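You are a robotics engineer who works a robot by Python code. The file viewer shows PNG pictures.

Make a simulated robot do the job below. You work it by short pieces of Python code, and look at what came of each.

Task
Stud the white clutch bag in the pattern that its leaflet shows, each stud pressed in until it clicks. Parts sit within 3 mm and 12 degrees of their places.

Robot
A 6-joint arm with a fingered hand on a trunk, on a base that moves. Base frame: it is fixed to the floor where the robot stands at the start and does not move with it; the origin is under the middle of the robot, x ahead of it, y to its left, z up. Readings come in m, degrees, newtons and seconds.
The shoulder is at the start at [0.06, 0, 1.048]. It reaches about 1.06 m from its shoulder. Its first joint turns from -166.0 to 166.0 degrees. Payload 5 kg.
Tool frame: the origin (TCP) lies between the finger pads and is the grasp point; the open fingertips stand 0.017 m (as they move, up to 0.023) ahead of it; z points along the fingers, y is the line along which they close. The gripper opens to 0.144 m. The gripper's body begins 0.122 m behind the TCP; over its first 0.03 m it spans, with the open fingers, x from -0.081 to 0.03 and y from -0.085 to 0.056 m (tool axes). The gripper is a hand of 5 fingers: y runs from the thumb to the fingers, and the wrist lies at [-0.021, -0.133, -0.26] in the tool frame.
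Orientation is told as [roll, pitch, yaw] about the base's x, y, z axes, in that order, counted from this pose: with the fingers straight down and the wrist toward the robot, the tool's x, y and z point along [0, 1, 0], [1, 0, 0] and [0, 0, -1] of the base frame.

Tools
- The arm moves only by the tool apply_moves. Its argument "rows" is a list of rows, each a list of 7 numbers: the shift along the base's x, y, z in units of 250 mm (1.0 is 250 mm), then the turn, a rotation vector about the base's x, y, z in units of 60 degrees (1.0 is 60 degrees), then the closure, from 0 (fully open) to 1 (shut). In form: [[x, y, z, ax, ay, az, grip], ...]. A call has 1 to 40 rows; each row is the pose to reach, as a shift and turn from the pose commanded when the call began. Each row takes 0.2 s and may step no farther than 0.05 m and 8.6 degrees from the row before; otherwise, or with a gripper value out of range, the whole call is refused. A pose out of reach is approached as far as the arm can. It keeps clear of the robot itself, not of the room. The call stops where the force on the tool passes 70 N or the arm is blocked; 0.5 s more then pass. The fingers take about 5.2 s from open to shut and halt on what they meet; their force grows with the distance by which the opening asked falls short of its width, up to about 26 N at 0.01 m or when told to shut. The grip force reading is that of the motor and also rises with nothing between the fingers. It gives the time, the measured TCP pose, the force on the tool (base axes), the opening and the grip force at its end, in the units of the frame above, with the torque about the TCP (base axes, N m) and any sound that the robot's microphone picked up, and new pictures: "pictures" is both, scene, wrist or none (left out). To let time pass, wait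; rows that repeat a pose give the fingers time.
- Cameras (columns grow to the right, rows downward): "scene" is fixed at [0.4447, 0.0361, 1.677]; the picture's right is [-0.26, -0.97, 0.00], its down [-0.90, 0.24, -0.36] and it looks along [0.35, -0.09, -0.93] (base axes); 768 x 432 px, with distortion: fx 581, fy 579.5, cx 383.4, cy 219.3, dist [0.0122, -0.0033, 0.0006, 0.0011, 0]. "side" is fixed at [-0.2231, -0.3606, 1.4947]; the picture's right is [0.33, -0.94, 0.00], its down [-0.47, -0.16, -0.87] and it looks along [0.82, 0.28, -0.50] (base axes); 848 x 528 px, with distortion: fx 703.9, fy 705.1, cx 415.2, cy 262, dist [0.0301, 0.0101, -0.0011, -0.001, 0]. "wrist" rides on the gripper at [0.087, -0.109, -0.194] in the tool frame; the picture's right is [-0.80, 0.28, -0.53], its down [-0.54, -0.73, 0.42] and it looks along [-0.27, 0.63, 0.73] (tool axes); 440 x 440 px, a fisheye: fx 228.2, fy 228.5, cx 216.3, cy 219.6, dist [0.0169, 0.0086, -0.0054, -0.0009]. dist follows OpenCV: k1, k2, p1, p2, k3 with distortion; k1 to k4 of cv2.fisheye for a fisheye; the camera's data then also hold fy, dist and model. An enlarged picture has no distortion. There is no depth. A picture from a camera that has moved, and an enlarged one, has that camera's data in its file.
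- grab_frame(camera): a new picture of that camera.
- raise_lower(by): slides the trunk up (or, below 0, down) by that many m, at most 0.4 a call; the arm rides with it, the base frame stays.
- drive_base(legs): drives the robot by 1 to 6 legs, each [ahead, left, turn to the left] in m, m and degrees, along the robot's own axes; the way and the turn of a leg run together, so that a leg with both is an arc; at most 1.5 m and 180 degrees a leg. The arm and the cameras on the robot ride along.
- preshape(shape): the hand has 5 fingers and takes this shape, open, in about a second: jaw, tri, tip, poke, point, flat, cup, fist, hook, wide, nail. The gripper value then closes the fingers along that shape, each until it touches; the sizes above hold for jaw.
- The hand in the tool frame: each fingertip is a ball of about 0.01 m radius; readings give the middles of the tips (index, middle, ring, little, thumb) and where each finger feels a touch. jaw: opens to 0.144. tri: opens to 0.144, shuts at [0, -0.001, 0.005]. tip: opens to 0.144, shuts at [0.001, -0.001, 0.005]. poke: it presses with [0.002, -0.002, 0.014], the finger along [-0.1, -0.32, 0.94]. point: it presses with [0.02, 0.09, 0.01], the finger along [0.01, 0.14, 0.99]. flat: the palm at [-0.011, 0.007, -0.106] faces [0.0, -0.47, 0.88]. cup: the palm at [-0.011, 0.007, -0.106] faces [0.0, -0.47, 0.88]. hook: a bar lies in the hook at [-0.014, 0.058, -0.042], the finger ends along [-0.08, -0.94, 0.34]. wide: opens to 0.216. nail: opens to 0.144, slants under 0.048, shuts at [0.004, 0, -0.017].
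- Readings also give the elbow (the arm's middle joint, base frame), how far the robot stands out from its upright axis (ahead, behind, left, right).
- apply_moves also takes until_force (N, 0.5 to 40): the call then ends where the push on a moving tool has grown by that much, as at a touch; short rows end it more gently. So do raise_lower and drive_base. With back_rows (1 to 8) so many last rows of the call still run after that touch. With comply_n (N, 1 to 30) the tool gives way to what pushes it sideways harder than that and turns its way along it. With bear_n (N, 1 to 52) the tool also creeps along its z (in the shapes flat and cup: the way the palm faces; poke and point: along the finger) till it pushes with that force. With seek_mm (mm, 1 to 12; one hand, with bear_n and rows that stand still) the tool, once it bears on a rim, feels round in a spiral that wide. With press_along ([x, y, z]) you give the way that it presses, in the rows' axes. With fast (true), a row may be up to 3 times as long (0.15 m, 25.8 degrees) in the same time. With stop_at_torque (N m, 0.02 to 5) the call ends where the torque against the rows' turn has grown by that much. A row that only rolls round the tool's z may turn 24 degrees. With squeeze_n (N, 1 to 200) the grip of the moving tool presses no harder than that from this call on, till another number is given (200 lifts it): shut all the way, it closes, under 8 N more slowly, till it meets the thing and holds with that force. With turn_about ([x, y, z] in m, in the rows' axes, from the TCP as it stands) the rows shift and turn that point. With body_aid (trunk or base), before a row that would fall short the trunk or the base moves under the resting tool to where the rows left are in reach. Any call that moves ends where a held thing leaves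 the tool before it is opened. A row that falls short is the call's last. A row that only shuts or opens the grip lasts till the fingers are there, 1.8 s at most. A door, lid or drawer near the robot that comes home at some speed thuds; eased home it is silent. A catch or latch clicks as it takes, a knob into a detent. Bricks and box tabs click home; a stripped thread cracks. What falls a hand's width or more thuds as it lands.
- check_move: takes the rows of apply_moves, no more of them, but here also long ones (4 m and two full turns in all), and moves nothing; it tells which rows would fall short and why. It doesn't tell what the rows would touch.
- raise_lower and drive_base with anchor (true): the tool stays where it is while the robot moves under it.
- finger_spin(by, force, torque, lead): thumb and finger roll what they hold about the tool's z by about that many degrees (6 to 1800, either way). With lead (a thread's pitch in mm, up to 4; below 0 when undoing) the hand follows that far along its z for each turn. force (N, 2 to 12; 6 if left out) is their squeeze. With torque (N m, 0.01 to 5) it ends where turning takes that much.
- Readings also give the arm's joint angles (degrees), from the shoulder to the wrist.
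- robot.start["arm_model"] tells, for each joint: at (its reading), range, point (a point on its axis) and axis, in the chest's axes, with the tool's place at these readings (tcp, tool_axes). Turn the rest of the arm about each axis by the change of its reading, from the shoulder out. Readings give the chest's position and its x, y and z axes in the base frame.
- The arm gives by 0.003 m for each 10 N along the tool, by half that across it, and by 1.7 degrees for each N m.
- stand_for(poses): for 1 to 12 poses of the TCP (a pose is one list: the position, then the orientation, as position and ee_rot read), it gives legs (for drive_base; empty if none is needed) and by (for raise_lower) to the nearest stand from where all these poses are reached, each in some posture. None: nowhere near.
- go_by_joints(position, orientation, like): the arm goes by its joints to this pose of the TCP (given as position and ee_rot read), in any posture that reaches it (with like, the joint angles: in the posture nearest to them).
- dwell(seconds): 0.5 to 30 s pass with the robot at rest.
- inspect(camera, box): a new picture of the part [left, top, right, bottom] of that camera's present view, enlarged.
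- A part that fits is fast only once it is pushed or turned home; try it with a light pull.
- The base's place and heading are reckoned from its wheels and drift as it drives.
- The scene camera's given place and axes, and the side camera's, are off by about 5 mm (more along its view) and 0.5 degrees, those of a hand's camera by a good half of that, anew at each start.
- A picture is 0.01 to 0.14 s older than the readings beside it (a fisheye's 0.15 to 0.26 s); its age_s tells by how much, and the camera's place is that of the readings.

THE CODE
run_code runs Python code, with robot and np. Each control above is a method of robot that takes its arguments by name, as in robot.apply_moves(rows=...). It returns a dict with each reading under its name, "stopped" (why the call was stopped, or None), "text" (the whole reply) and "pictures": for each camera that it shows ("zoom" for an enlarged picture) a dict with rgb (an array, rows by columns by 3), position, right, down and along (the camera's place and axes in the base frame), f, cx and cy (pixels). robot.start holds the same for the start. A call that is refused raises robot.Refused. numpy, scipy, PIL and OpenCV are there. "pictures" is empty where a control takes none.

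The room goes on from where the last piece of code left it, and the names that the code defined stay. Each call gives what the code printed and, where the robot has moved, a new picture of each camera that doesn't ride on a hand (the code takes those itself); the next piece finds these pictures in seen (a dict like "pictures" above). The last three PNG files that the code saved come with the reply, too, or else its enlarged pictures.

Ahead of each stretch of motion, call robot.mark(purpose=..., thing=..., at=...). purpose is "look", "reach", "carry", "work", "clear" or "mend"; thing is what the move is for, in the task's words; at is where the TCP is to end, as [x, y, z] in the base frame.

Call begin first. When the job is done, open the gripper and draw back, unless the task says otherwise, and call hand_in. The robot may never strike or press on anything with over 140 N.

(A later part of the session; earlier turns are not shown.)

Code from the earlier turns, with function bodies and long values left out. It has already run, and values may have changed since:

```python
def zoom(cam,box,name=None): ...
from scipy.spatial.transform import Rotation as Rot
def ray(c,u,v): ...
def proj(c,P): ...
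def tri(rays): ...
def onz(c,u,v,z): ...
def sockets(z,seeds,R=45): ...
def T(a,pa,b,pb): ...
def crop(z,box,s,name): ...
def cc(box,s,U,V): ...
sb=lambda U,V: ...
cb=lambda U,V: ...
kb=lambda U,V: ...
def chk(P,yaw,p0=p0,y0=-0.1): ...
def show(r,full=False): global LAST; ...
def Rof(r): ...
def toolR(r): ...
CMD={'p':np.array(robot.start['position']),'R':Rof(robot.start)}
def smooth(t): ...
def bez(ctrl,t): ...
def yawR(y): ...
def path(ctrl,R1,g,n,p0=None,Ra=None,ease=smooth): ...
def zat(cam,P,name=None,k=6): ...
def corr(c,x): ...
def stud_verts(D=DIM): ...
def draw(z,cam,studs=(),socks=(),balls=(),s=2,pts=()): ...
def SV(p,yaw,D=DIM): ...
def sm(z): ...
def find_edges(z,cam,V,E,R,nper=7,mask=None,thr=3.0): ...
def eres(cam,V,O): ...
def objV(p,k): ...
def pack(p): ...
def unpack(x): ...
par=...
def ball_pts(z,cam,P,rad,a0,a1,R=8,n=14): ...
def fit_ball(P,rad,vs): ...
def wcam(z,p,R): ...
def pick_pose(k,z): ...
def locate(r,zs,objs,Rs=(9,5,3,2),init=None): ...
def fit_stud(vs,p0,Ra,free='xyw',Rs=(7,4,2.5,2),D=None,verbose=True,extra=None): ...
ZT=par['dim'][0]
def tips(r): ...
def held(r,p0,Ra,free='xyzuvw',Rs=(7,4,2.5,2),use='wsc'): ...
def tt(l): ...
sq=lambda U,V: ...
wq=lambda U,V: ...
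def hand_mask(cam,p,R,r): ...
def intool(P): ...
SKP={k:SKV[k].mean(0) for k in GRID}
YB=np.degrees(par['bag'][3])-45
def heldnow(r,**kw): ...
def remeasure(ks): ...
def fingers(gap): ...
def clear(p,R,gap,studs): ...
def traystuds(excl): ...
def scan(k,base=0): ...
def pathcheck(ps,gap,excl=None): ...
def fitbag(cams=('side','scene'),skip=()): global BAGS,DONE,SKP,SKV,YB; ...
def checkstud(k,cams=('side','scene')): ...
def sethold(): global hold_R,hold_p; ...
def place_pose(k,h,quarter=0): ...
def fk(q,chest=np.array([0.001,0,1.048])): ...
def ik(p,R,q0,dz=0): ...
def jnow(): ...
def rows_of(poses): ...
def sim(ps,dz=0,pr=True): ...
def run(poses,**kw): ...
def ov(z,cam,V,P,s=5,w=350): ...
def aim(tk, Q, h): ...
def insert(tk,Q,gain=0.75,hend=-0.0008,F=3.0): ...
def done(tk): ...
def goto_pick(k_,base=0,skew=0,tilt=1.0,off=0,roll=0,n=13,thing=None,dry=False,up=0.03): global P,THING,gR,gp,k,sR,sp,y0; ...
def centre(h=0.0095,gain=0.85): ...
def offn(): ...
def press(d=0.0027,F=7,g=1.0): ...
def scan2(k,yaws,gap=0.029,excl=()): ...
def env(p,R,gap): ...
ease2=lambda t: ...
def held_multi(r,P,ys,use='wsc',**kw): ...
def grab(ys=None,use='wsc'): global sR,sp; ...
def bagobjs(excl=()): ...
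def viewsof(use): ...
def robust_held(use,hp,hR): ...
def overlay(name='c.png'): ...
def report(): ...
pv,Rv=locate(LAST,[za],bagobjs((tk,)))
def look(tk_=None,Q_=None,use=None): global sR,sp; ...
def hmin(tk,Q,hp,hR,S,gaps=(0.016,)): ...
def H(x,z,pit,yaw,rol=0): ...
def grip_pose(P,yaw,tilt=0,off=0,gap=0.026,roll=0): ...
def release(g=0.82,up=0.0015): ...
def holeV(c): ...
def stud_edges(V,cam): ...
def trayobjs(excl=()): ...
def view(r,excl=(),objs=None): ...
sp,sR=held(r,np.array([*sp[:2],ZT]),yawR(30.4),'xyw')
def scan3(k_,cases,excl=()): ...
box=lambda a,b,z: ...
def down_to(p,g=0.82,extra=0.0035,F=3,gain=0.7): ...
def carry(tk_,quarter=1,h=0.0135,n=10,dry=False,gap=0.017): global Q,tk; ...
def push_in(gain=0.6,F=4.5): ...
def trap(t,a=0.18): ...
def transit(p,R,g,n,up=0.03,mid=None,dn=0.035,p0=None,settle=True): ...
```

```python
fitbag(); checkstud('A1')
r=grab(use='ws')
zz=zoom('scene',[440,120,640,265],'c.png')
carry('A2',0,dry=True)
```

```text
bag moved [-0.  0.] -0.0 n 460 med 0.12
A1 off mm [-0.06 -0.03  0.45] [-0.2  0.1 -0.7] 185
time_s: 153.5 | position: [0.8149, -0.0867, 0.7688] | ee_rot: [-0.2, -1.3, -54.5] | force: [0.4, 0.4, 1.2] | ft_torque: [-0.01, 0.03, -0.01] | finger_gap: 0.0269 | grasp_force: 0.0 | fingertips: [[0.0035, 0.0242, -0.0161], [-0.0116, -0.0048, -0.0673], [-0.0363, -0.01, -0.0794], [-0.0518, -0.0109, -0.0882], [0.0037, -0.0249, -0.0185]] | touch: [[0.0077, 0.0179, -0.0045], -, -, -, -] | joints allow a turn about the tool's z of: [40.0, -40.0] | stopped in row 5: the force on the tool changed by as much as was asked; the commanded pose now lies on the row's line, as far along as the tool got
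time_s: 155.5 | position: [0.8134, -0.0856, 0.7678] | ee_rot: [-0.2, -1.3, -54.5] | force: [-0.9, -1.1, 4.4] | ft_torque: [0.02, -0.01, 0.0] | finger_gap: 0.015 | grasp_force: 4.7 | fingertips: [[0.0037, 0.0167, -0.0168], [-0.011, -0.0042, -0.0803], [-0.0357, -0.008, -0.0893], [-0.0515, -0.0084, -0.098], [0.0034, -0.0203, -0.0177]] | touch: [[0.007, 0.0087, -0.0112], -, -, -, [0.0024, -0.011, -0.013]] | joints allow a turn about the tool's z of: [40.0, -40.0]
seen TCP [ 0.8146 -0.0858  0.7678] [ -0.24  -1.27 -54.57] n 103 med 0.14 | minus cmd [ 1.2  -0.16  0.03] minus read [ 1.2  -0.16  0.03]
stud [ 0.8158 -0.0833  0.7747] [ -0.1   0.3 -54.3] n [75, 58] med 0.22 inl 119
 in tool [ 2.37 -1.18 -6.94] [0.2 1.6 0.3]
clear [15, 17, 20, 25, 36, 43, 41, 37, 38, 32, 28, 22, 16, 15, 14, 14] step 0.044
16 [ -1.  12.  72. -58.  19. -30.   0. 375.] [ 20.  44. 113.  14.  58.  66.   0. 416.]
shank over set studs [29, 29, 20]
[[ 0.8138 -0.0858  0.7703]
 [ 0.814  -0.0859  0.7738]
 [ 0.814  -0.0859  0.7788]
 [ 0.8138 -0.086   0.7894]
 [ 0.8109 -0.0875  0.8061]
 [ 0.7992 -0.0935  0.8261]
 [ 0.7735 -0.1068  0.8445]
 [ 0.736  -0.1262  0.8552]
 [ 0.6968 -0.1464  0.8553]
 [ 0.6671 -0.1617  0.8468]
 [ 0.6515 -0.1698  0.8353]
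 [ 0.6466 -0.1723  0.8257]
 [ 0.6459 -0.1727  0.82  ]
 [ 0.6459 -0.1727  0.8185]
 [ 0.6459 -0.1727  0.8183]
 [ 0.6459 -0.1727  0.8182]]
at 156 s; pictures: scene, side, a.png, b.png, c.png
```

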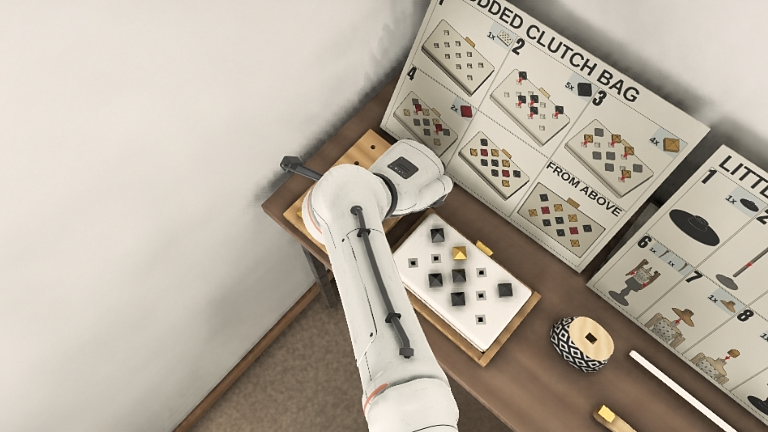

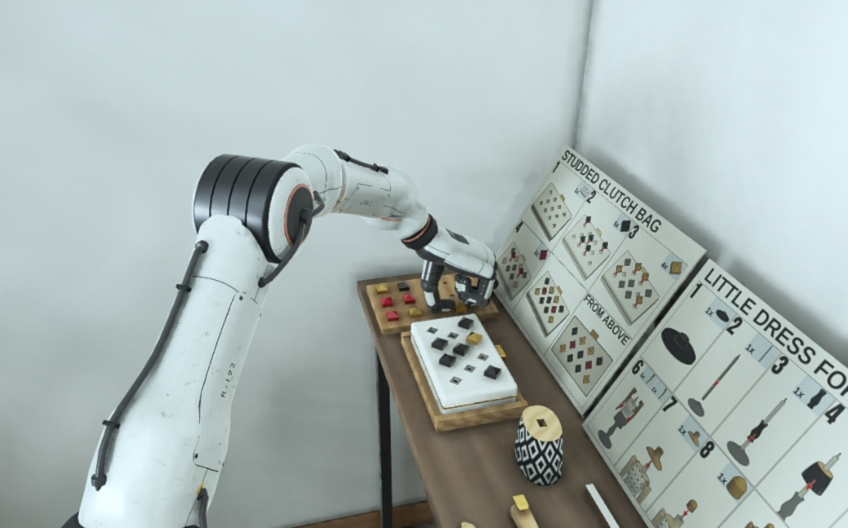

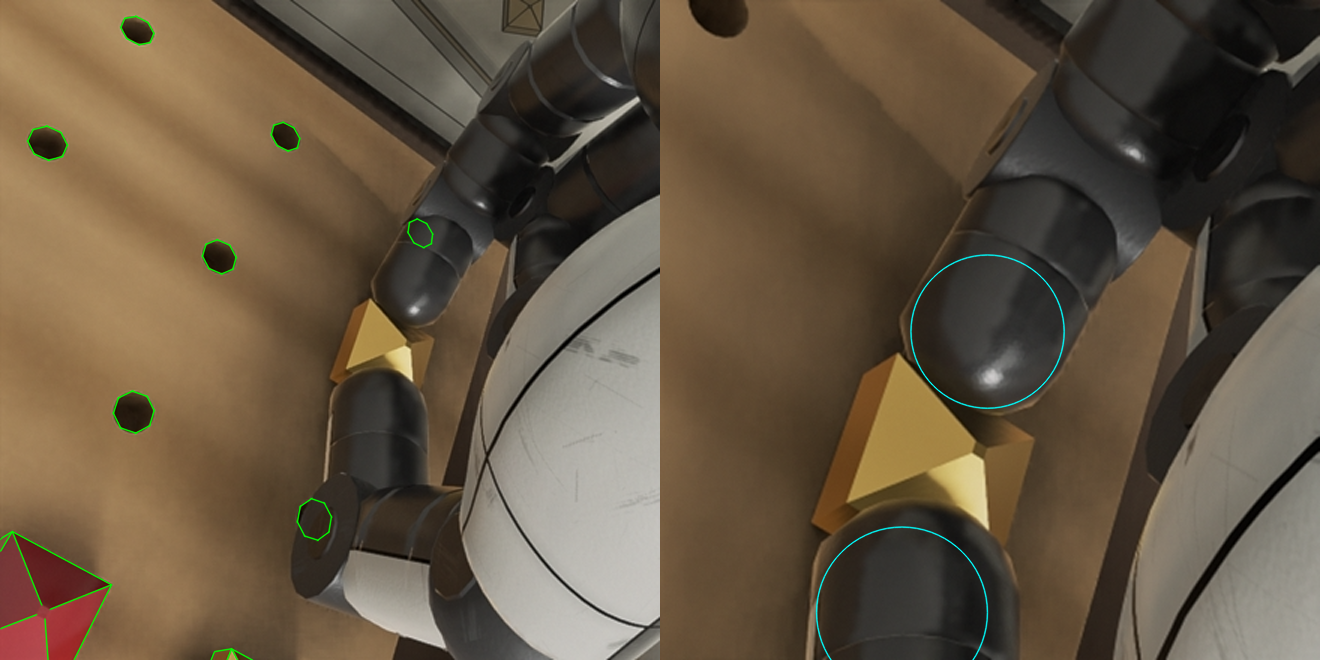

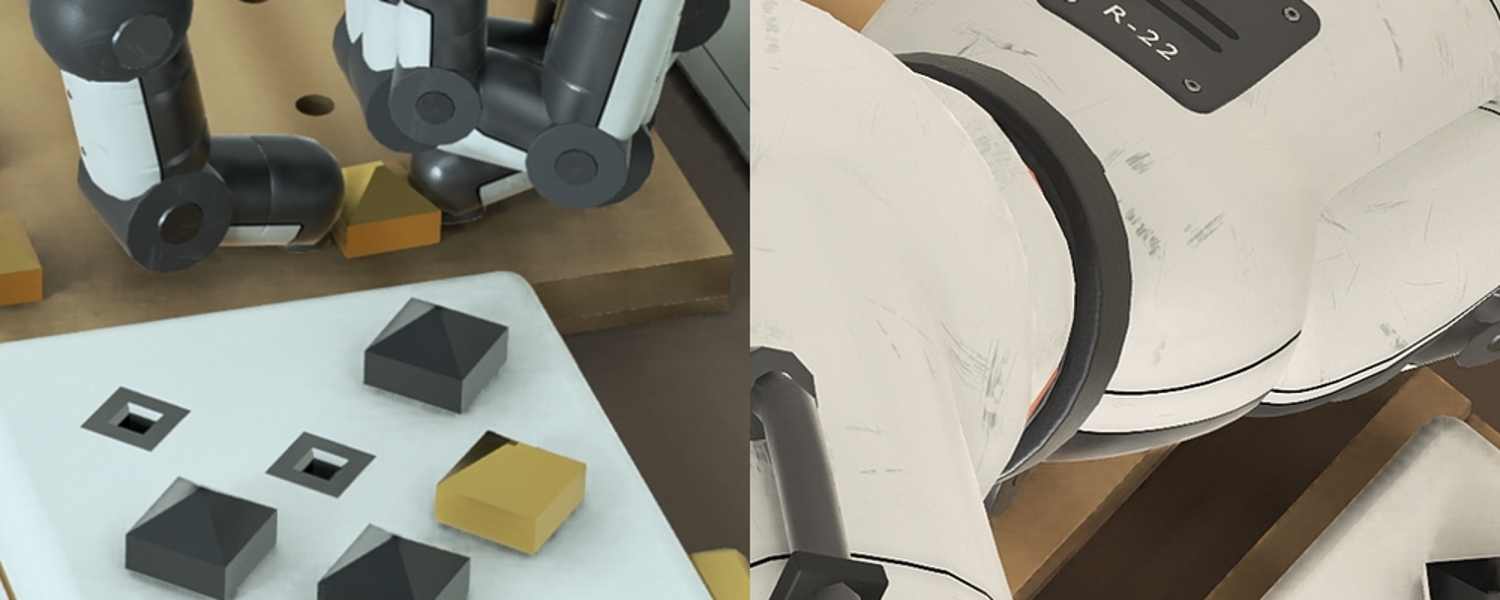

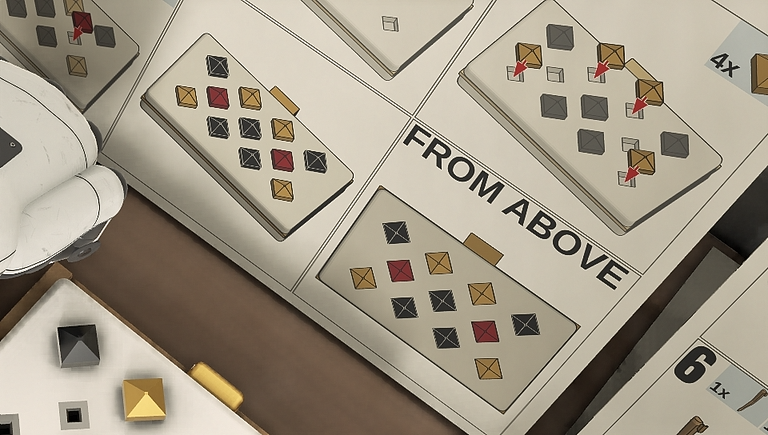

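```python
r=carry('A2',0,n=11)
```

```text
clear [15, 17, 20, 25, 36, 43, 41, 37, 38, 32, 28, 22, 16, 15, 14, 14] step 0.044
16 [ -1.  12.  72. -58.  19. -30.   0. 375.] [ 20.  44. 113.  14.  58.  66.   0. 416.]
shank over set studs [29, 29, 20]
time_s: 158.8 | position: [0.6466, -0.1731, 0.816] | ee_rot: [-0.3, -1.6, -12.0] | force: [0.4, -0.1, 0.8] | ft_torque: [-0.04, 0.0, -0.01] | finger_gap: 0.0148 | grasp_force: 4.9 | fingertips: [[0.0037, 0.0167, -0.0168], [-0.011, -0.0042, -0.0803], [-0.0361, -0.0065, -0.0907], [-0.0519, -0.0079, -0.0986], [0.0041, -0.02, -0.0179]] | touch: [[0.004, 0.0089, -0.0147], -, -, -, [0.0038, -0.0107, -0.013]] | joints allow a turn about the tool's z of: [0.0, 0.0]
seen TCP [ 0.6457 -0.1732  0.8162] [ -0.26  -1.43 -11.82] n 397 med 0.24 | minus cmd [-0.17 -0.5  -1.96] minus read [-0.87 -0.08  0.24]
stud [ 0.6451 -0.1703  0.8229] [ -0.4  -1.6 -11.9] n [72, 47] med 0.12 inl 110
 in tool [ 2.64 -1.08 -6.68] [-0.2 -0.2 -0.1]
OFF [-0.34 -0.37 12.47] shank tip [-0.15 -0.46  5.47] [-0.4 -1.6 -0.3]
at 159 s; pictures: scene, side, a.png, b.png, c.png
```

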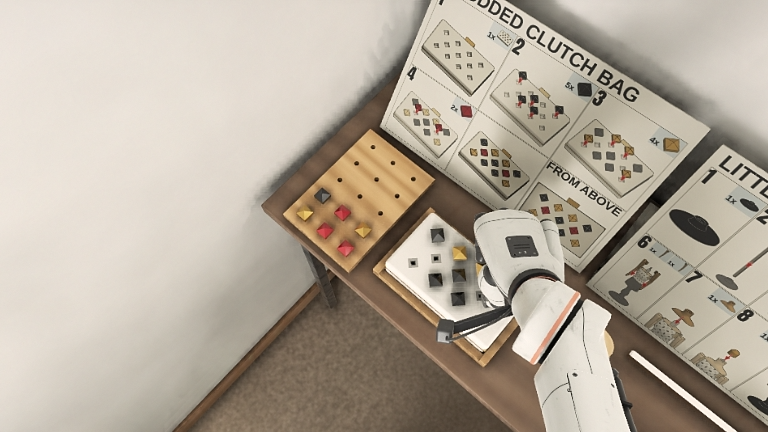

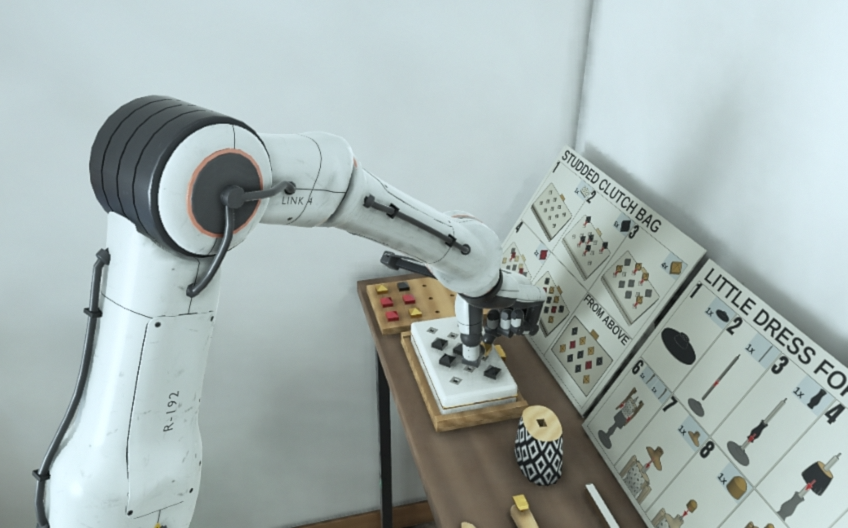

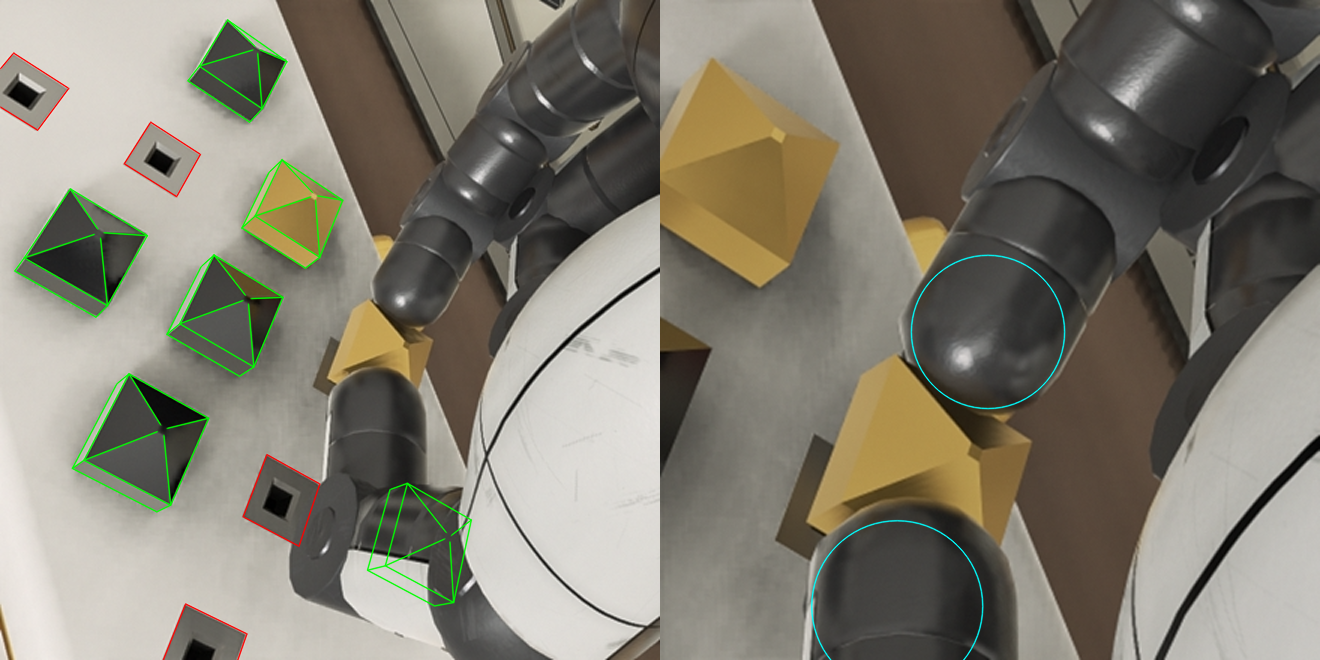

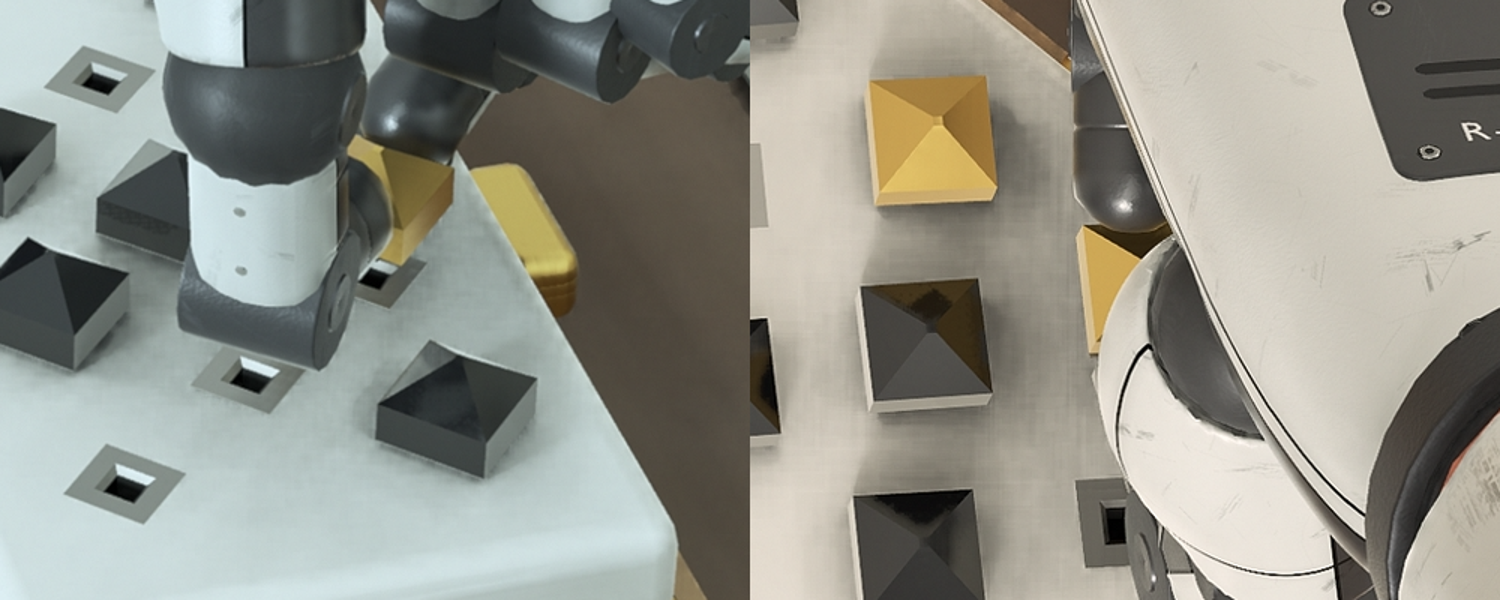

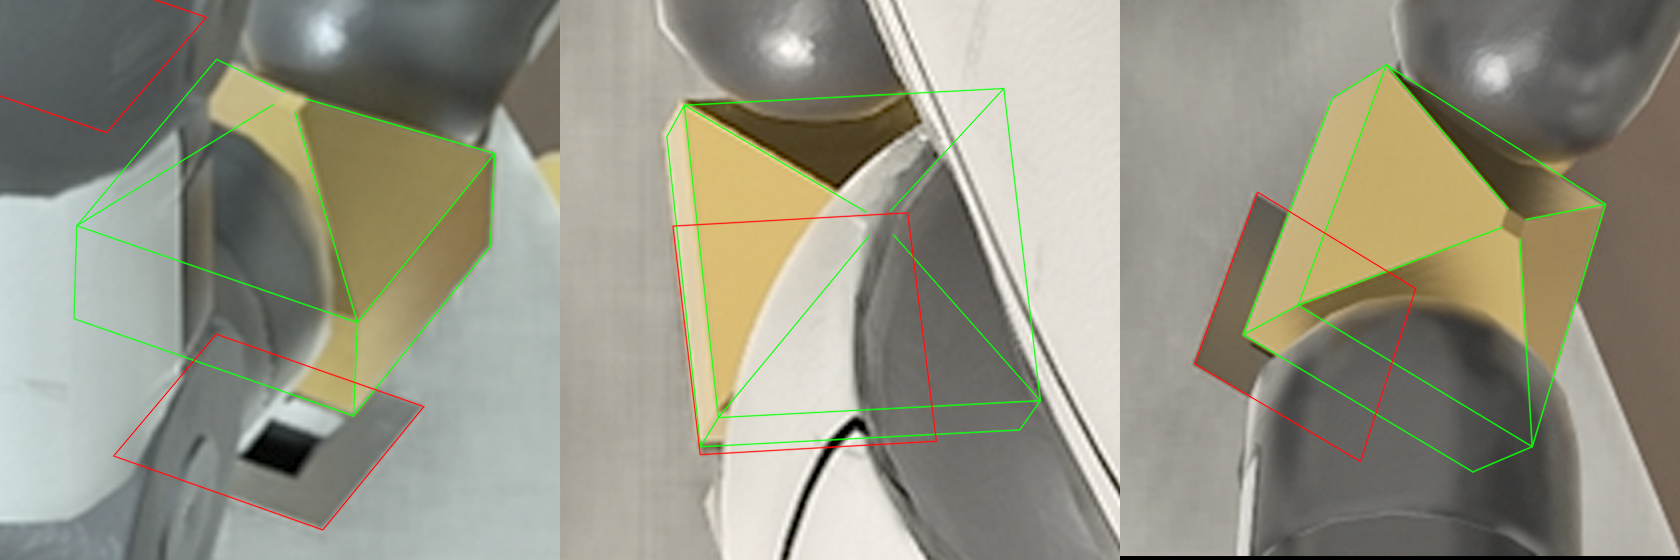

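```python
def aim(tk,Q,h):
    dR=yawR(YB+90*Q)*sR.inv()
    if dR.magnitude()<np.radians(2.0): dR=Rot.identity()
    newtcp=SKP[tk]+[0,0,h]+dR.apply(pv-sp)
    return CMD['p']+(newtcp-pv),dR*CMD['R']
r=push_in()
```

```text
time_s: 160.9 | position: [0.6474, -0.1733, 0.8059] | ee_rot: [-0.3, -1.7, -12.0] | force: [-1.6, 0.6, 3.4] | ft_torque: [-0.01, 0.0, 0.0] | finger_gap: 0.0151 | grasp_force: 5.0 | fingertips: [[0.0049, 0.0153, -0.0168], [-0.011, -0.0042, -0.0803], [-0.0361, -0.0065, -0.0907], [-0.0519, -0.0079, -0.0986], [0.0034, -0.02, -0.0182]] | touch: [[0.0031, 0.0078, -0.0128], -, -, -, [0.0015, -0.0123, -0.0121]] | joints allow a turn about the tool's z of: [0.0, 0.0]
seen TCP [ 0.6469 -0.1731  0.8049] [ -0.2   -1.37 -11.93] n 400 med 0.24 | minus cmd [ 0.76 -0.65  0.17] minus read [-0.54  0.19 -0.99]
stud [ 0.6457 -0.1699  0.8116] [ -0.1  -0.5 -11.1] n [70, 46] med 0.13 inl 91
 in tool [ 2.88 -1.66 -6.77] [0.1 0.9 0.9]
OFF [0.29 0.04 1.22] shank tip [ 0.34  0.01 -5.78] [-0.1 -0.5  0.5]
at 161 s; pictures: scene, side, a.png, b.png, c.png
```

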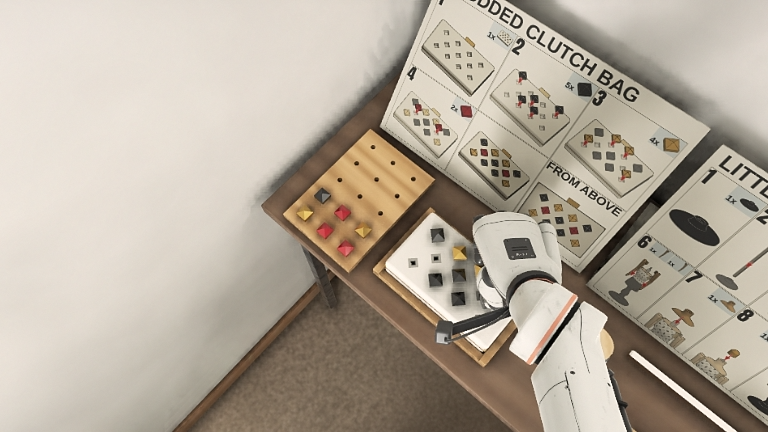

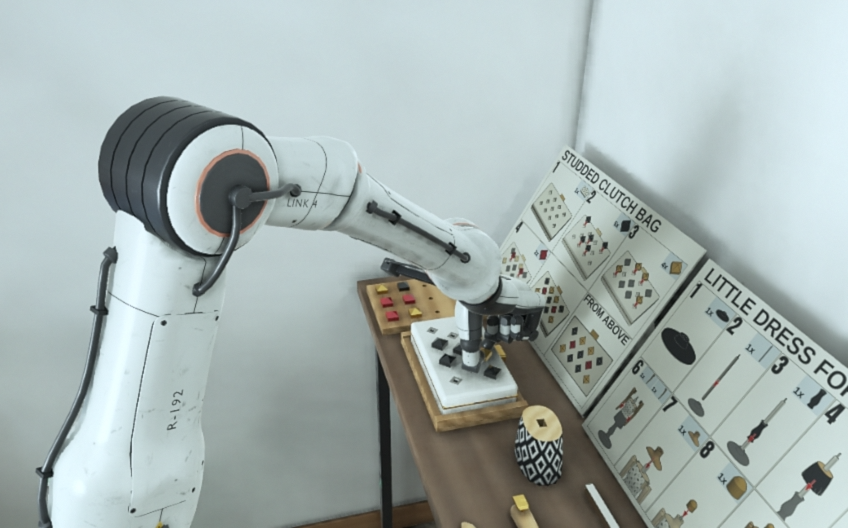

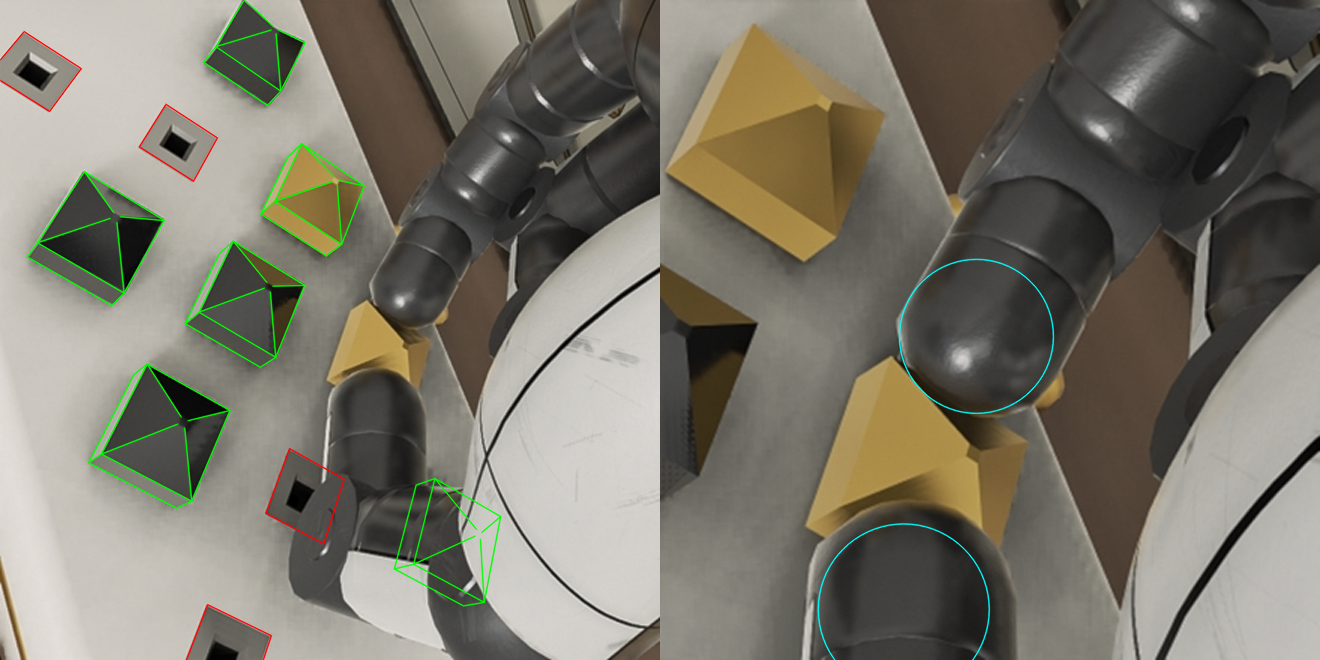

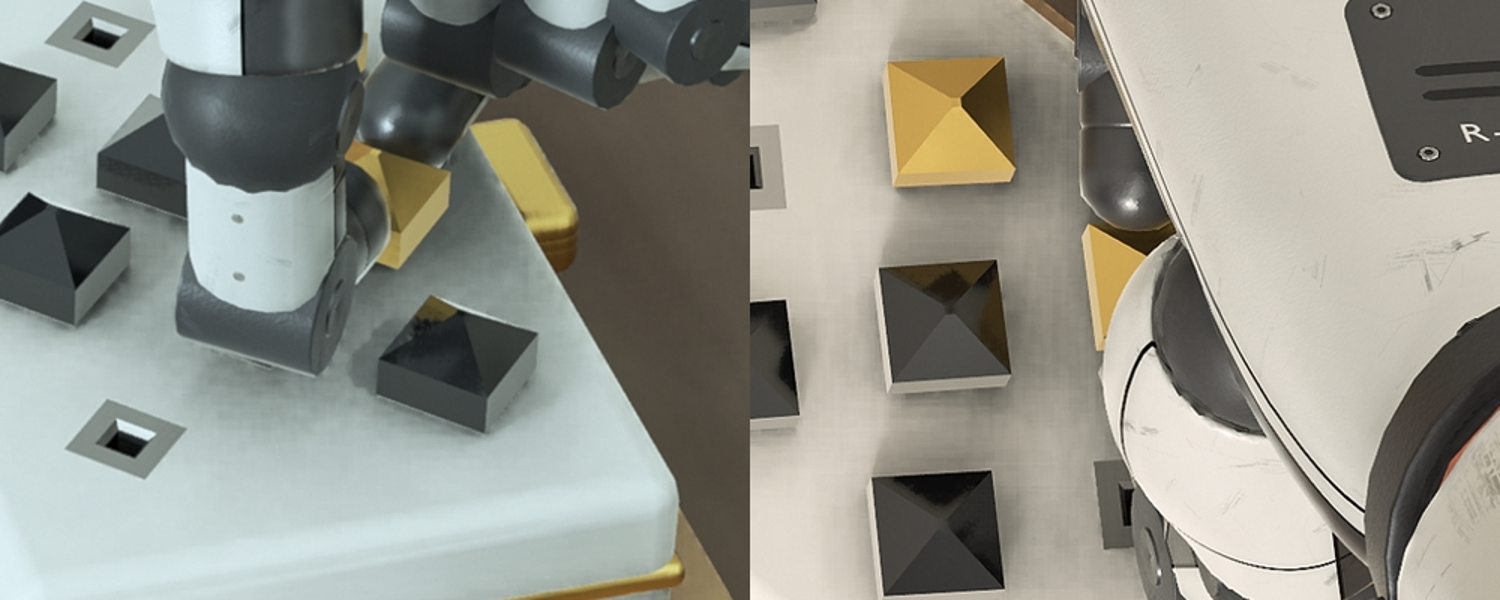

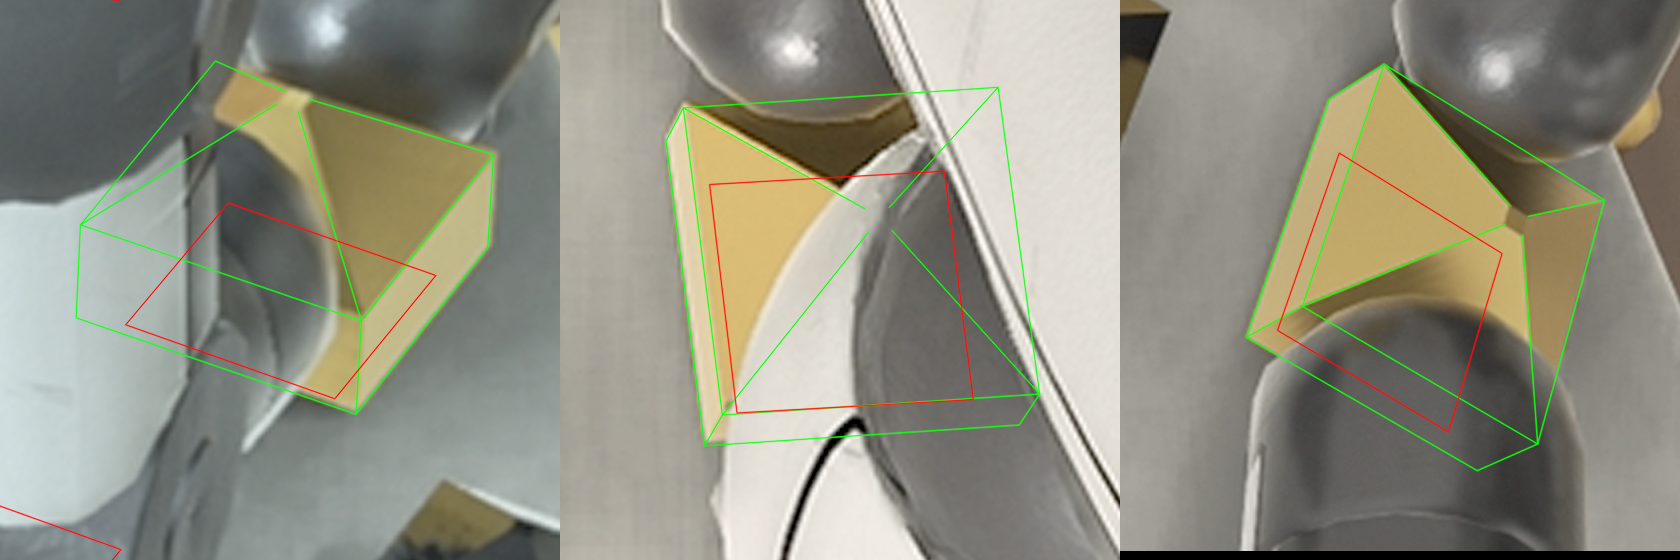

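```python
r=press(d=0.002,F=6); look()
```

```text
time_s: 161.6 | position: [0.6474, -0.1737, 0.8047] | ee_rot: [-0.2, -1.7, -12.1] | force: [-1.1, 0.3, 5.1] | ft_torque: [-0.01, 0.0, 0.0] | finger_gap: 0.0153 | grasp_force: 5.1 | fingertips: [[0.0041, 0.0159, -0.0161], [-0.011, -0.0042, -0.0803], [-0.0361, -0.0065, -0.0907], [-0.0519, -0.0079, -0.0986], [0.0034, -0.02, -0.0182]] | touch: [[0.0041, 0.0074, -0.014], -, -, -, [0.0021, -0.0117, -0.0118]] | joints allow a turn about the tool's z of: [0.0, 0.0] | heard: snap
seen TCP [ 0.6469 -0.1731  0.804 ] [ -0.21  -1.43 -11.94] n 396 med 0.24 | minus cmd [ 0.85 -0.65  1.27] minus read [-0.45  0.59 -0.7 ]
stud [ 0.6457 -0.17    0.8109] [ -0.2  -0.4 -10.9] n [71, 46] med 0.12 inl 111
 in tool [ 2.78 -1.73 -6.99] [0. 1. 1.]
OFF [ 0.28 -0.03  0.52] shank tip [ 0.33 -0.07 -6.47] [-0.2 -0.4  0.6]
at 162 s; pictures: scene, side, a.png, b.png, c.png
```

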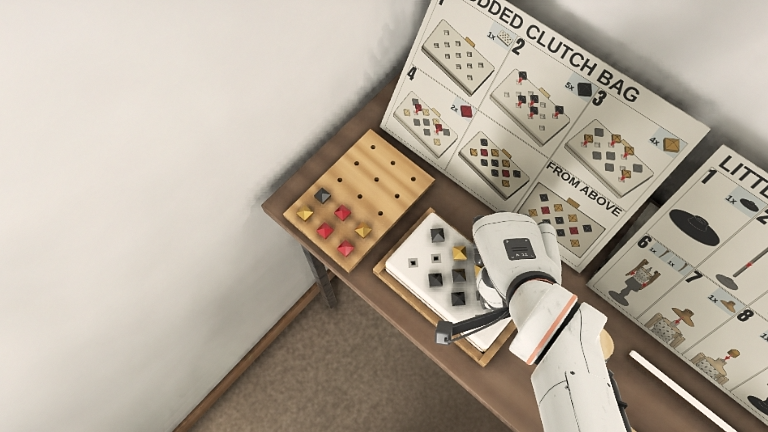

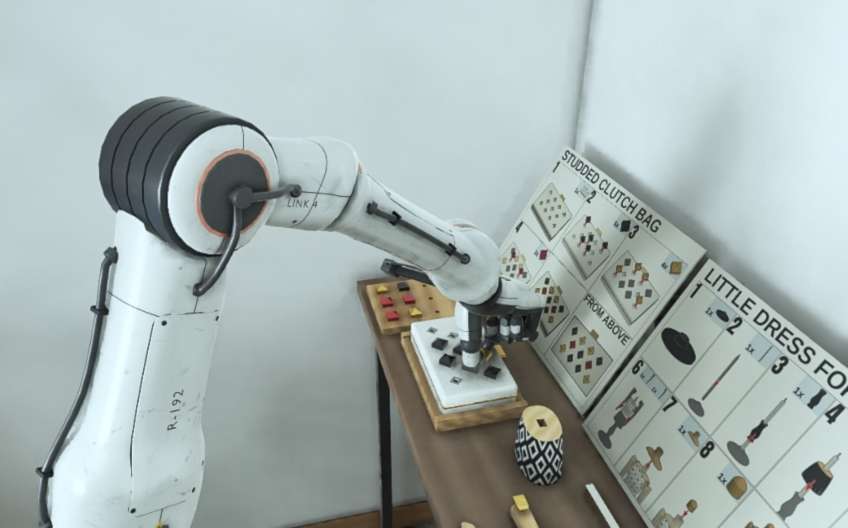

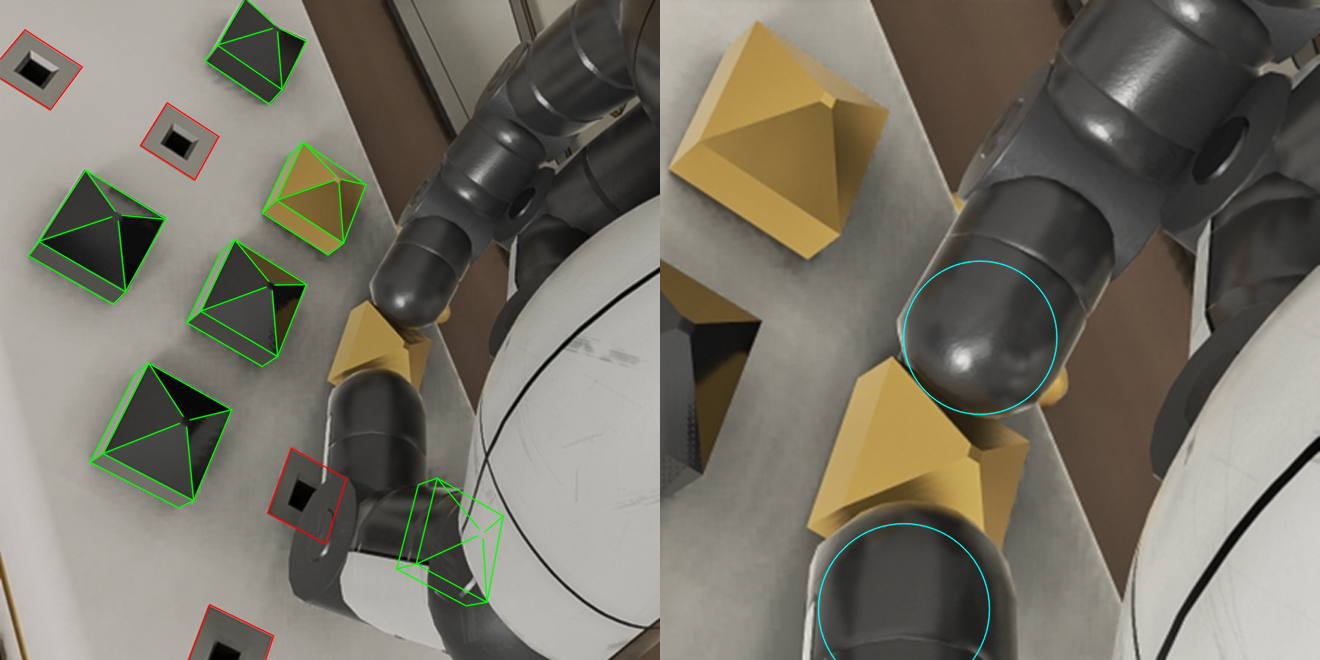

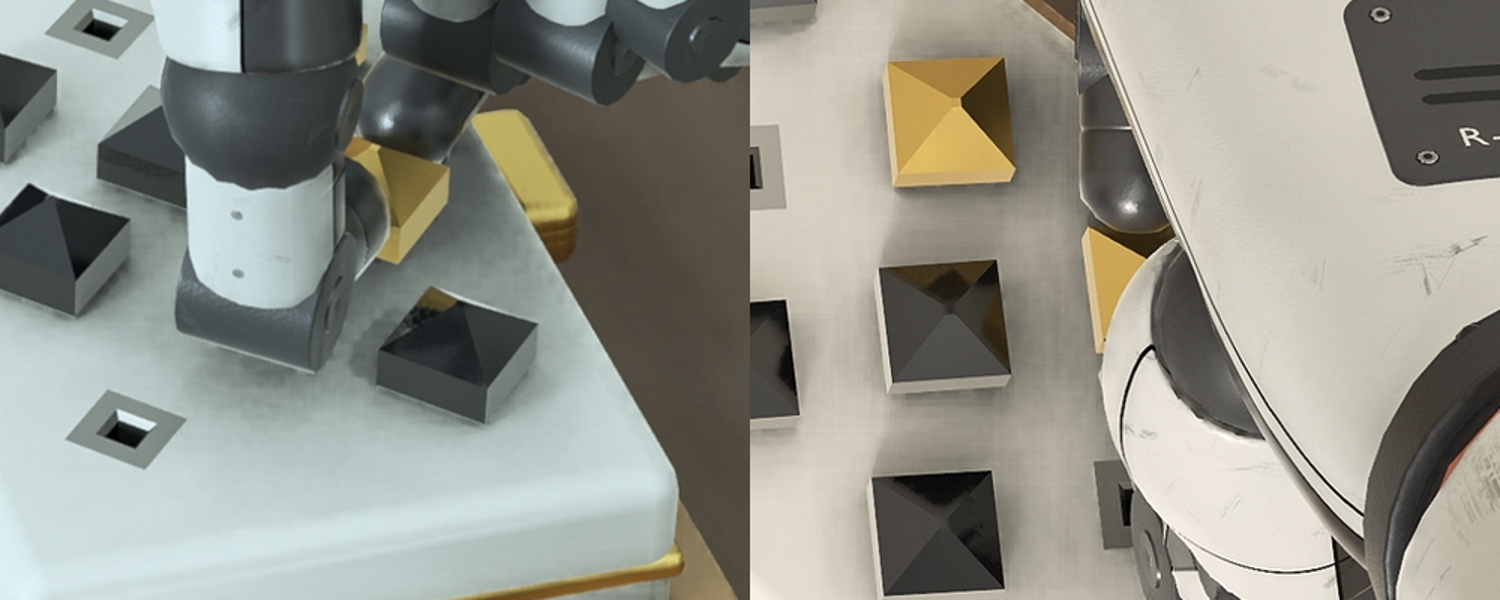

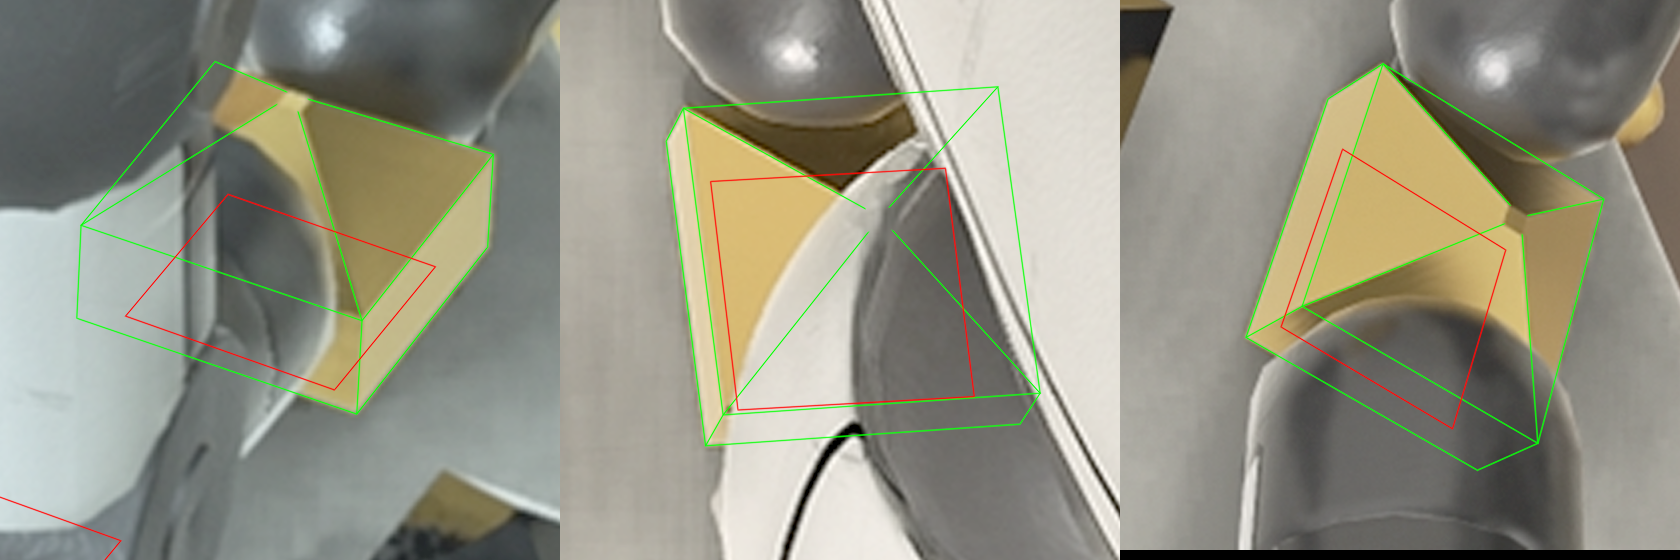

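```python
done('A2')
def clr(k_,y,tl,off,ro=0,dz=0):
    P=np.array([*par[k_][:2],ZT]); S=traystuds(k_)
    p,R=grip_pose(P,y,tl,off/1000,roll=ro); p=p+[0,0,dz/1000]
    e=env(p,R,0.027)
    return round(1000*min(min(clear(p,R,g,S).values()) for g in (0.027,0.022,0.017)),1),e['bag'],e['frame'],e['wall']
for nm,k_,yb,sk in [('G21 s','G21',33.4,(-10,-14,-18,-21,-24)),('G21 n','G21',-56.6,(14,18,22,26,30)),('G00 s','G00',33.4,(10,14,18,22,26,-14,-18,-22,-26)),('G00 n','G00',-56.6,(10,14,18,22,26))]:
    print(nm)
    for tl in (-8,-4,0,4,8):
        print('  tilt',tl,[ (s,)+tuple(float(x) for x in max((clr(k_,yb+s,tl,off)+(off,) for off in (-2,0,2)))) for s in sk])
```

```text
G21 s
  tilt -8 [(-10, -7.6, 1.0, 9.0, 106.0, -2.0), (-14, -6.2, 2.0, 9.0, 108.0, -2.0), (-18, -4.0, 2.0, 9.0, 109.0, -2.0), (-21, -2.3, 3.0, 10.0, 110.0, -2.0), (-24, -0.5, 3.0, 10.0, 112.0, -2.0)]
  tilt -4 [(-10, -6.2, 0.0, 5.0, 108.0, -2.0), (-14, -5.0, 0.0, 5.0, 110.0, -2.0), (-18, -3.3, 0.0, 5.0, 111.0, -2.0), (-21, -1.8, 1.0, 5.0, 112.0, -2.0), (-24, -0.1, 2.0, 5.0, 113.0, -2.0)]
  tilt 0 [(-10, -4.8, -3.0, 0.0, 111.0, -2.0), (-14, -3.8, -2.0, 0.0, 112.0, -2.0), (-18, -2.4, -2.0, 0.0, 113.0, -2.0), (-21, -1.0, -1.0, 0.0, 114.0, -2.0), (-24, 0.5, -1.0, 1.0, 116.0, -2.0)]
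  tilt 4 [(-10, -1.8, -5.0, -3.0, 113.0, -2.0), (-14, -0.9, -5.0, -3.0, 114.0, -2.0), (-18, 0.1, -4.0, -3.0, 116.0, -2.0), (-21, 1.1, -4.0, -3.0, 117.0, -2.0), (-24, 2.3, -3.0, -3.0, 118.0, -2.0)]
  tilt 8 [(-10, 1.6, -7.0, -5.0, 116.0, -2.0), (-14, 2.3, -7.0, -5.0, 117.0, -2.0), (-18, 3.0, -7.0, -5.0, 118.0, -2.0), (-21, 3.8, -6.0, -5.0, 119.0, -2.0), (-24, 4.7, -5.0, -5.0, 121.0, -2.0)]
G21 n
  tilt -8 [(14, 1.6, 17.0, 29.0, 96.0, -2.0), (18, 2.2, 17.0, 27.0, 103.0, -2.0), (22, 3.0, 17.0, 24.0, 110.0, -2.0), (26, 4.0, 17.0, 21.0, 118.0, -2.0), (30, 5.2, 18.0, 19.0, 126.0, -2.0)]
  tilt -4 [(14, -1.4, 17.0, 28.0, 99.0, -2.0), (18, -0.6, 17.0, 24.0, 107.0, -2.0), (22, 0.4, 17.0, 21.0, 115.0, -2.0), (26, 1.6, 17.0, 18.0, 124.0, -2.0), (30, 3.1, 17.0, 15.0, 132.0, -2.0)]
  tilt 0 [(14, -4.4, 16.0, 26.0, 102.0, -2.0), (18, -3.4, 16.0, 22.0, 111.0, -2.0), (22, -2.0, 16.0, 18.0, 120.0, -2.0), (26, -0.4, 16.0, 15.0, 129.0, -2.0), (30, 1.3, 16.0, 12.0, 139.0, -2.0)]
  tilt 4 [(14, -5.9, 16.0, 25.0, 105.0, -2.0), (18, -4.7, 17.0, 21.0, 115.0, -2.0), (22, -3.1, 17.0, 17.0, 125.0, -2.0), (26, -1.1, 17.0, 14.0, 135.0, -2.0), (30, 0.7, 17.0, 10.0, 141.0, -2.0)]
  tilt 8 [(14, -6.9, 17.0, 24.0, 108.0, -2.0), (18, -5.6, 18.0, 20.0, 119.0, -2.0), (22, -3.7, 18.0, 16.0, 129.0, -2.0), (26, -1.7, 18.0, 13.0, 140.0, -2.0), (30, 0.4, 18.0, 9.0, 143.0, -2.0)]
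G00 s
  tilt -8 [(10, 2.8, 96.0, 85.0, 13.0, -2.0), (14, 3.6, 97.0, 87.0, 13.0, -2.0), (18, 4.3, 98.0, 88.0, 13.0, -2.0), (22, 5.3, 100.0, 90.0, 9.0, -2.0), (26, 6.5, 102.0, 92.0, 5.0, -2.0), (-14, 2.4, 97.0, 85.0, 15.0, 2.0), (-18, 3.2, 99.0, 86.0, 16.0, 2.0), (-22, 4.1, 101.0, 88.0, 17.0, 2.0), (-26, 4.9, 103.0, 90.0, 19.0, 2.0)]
  tilt -4 [(10, -0.4, 94.0, 83.0, 15.0, -2.0), (14, 0.4, 96.0, 84.0, 16.0, -2.0), (18, 1.4, 97.0, 86.0, 17.0, -2.0), (22, 2.6, 99.0, 88.0, 15.0, -2.0), (26, 4.1, 101.0, 89.0, 11.0, -2.0), (-14, -1.1, 95.0, 83.0, 17.0, 2.0), (-18, -0.0, 97.0, 84.0, 18.0, 2.0), (-22, 0.9, 99.0, 86.0, 19.0, 2.0), (-26, 2.0, 101.0, 88.0, 21.0, 2.0)]
  tilt 0 [(10, -3.7, 92.0, 81.0, 17.0, -2.0), (14, -2.8, 94.0, 82.0, 18.0, -2.0), (18, -1.6, 95.0, 84.0, 19.0, -2.0), (22, 0.1, 97.0, 86.0, 20.0, -2.0), (26, 0.5, 99.0, 87.0, 18.0, 0.0), (-14, -4.5, 92.0, 81.0, 19.0, 2.0), (-18, -3.3, 94.0, 82.0, 20.0, 2.0), (-22, -2.3, 96.0, 84.0, 21.0, 2.0), (-26, -0.8, 98.0, 86.0, 23.0, 2.0)]
  tilt 4 [(10, -5.4, 89.0, 80.0, 20.0, -2.0), (14, -4.4, 91.0, 81.0, 21.0, -2.0), (18, -2.9, 93.0, 83.0, 21.0, -2.0), (22, -1.0, 95.0, 85.0, 22.0, -2.0), (26, -1.3, 96.0, 86.0, 24.0, 0.0), (-14, -6.3, 89.0, 80.0, 21.0, 2.0), (-18, -5.0, 91.0, 81.0, 22.0, 2.0), (-22, -3.8, 93.0, 83.0, 24.0, 2.0), (-26, -2.0, 95.0, 85.0, 25.0, 2.0)]
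  tilt 8 [(10, -6.7, 86.0, 79.0, 23.0, -2.0), (14, -5.6, 88.0, 80.0, 23.0, -2.0), (18, -3.9, 90.0, 82.0, 24.0, -2.0), (22, -2.7, 92.0, 84.0, 25.0, -2.0), (26, -3.0, 93.0, 84.0, 28.0, 2.0), (-14, -7.7, 86.0, 78.0, 24.0, 2.0), (-18, -6.3, 88.0, 79.0, 25.0, 2.0), (-22, -4.8, 90.0, 81.0, 26.0, 2.0), (-26, -2.8, 93.0, 83.0, 28.0, 2.0)]
G00 n
  tilt -8 [(10, -9.4, 82.0, 81.0, -3.0, -2.0), (14, -8.4, 87.0, 86.0, 0.0, 2.0), (18, -7.3, 90.0, 88.0, 7.0, 2.0), (22, -5.4, 92.0, 90.0, 15.0, 2.0), (26, -3.2, 95.0, 93.0, 22.0, 2.0)]
  tilt -4 [(10, -8.3, 85.0, 84.0, -4.0, 2.0), (14, -7.3, 87.0, 85.0, 3.0, 2.0), (18, -6.3, 88.0, 87.0, 11.0, 2.0), (22, -4.7, 91.0, 89.0, 20.0, 2.0), (26, -2.8, 93.0, 91.0, 28.0, 2.0)]
  tilt 0 [(10, -7.2, 84.0, 83.0, -2.0, 2.0), (14, -6.2, 86.0, 84.0, 6.0, 2.0), (18, -5.2, 87.0, 86.0, 15.0, 2.0), (22, -3.9, 89.0, 87.0, 24.0, 2.0), (26, -2.2, 91.0, 90.0, 34.0, 2.0)]
  tilt 4 [(10, -4.2, 84.0, 83.0, 0.0, 2.0), (14, -3.3, 85.0, 84.0, 9.0, 2.0), (18, -2.5, 87.0, 85.0, 19.0, 2.0), (22, -1.5, 88.0, 87.0, 29.0, 2.0), (26, -0.2, 89.0, 89.0, 39.0, 2.0)]
  tilt 8 [(10, -0.9, 84.0, 83.0, 2.0, 2.0), (14, -0.2, 84.0, 84.0, 12.0, 2.0), (18, 0.6, 86.0, 85.0, 23.0, 2.0), (22, 1.4, 87.0, 86.0, 33.0, 2.0), (26, 2.4, 88.0, 88.0, 44.0, 2.0)]
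at 162 s; pictures: none, as the robot has not moved
```

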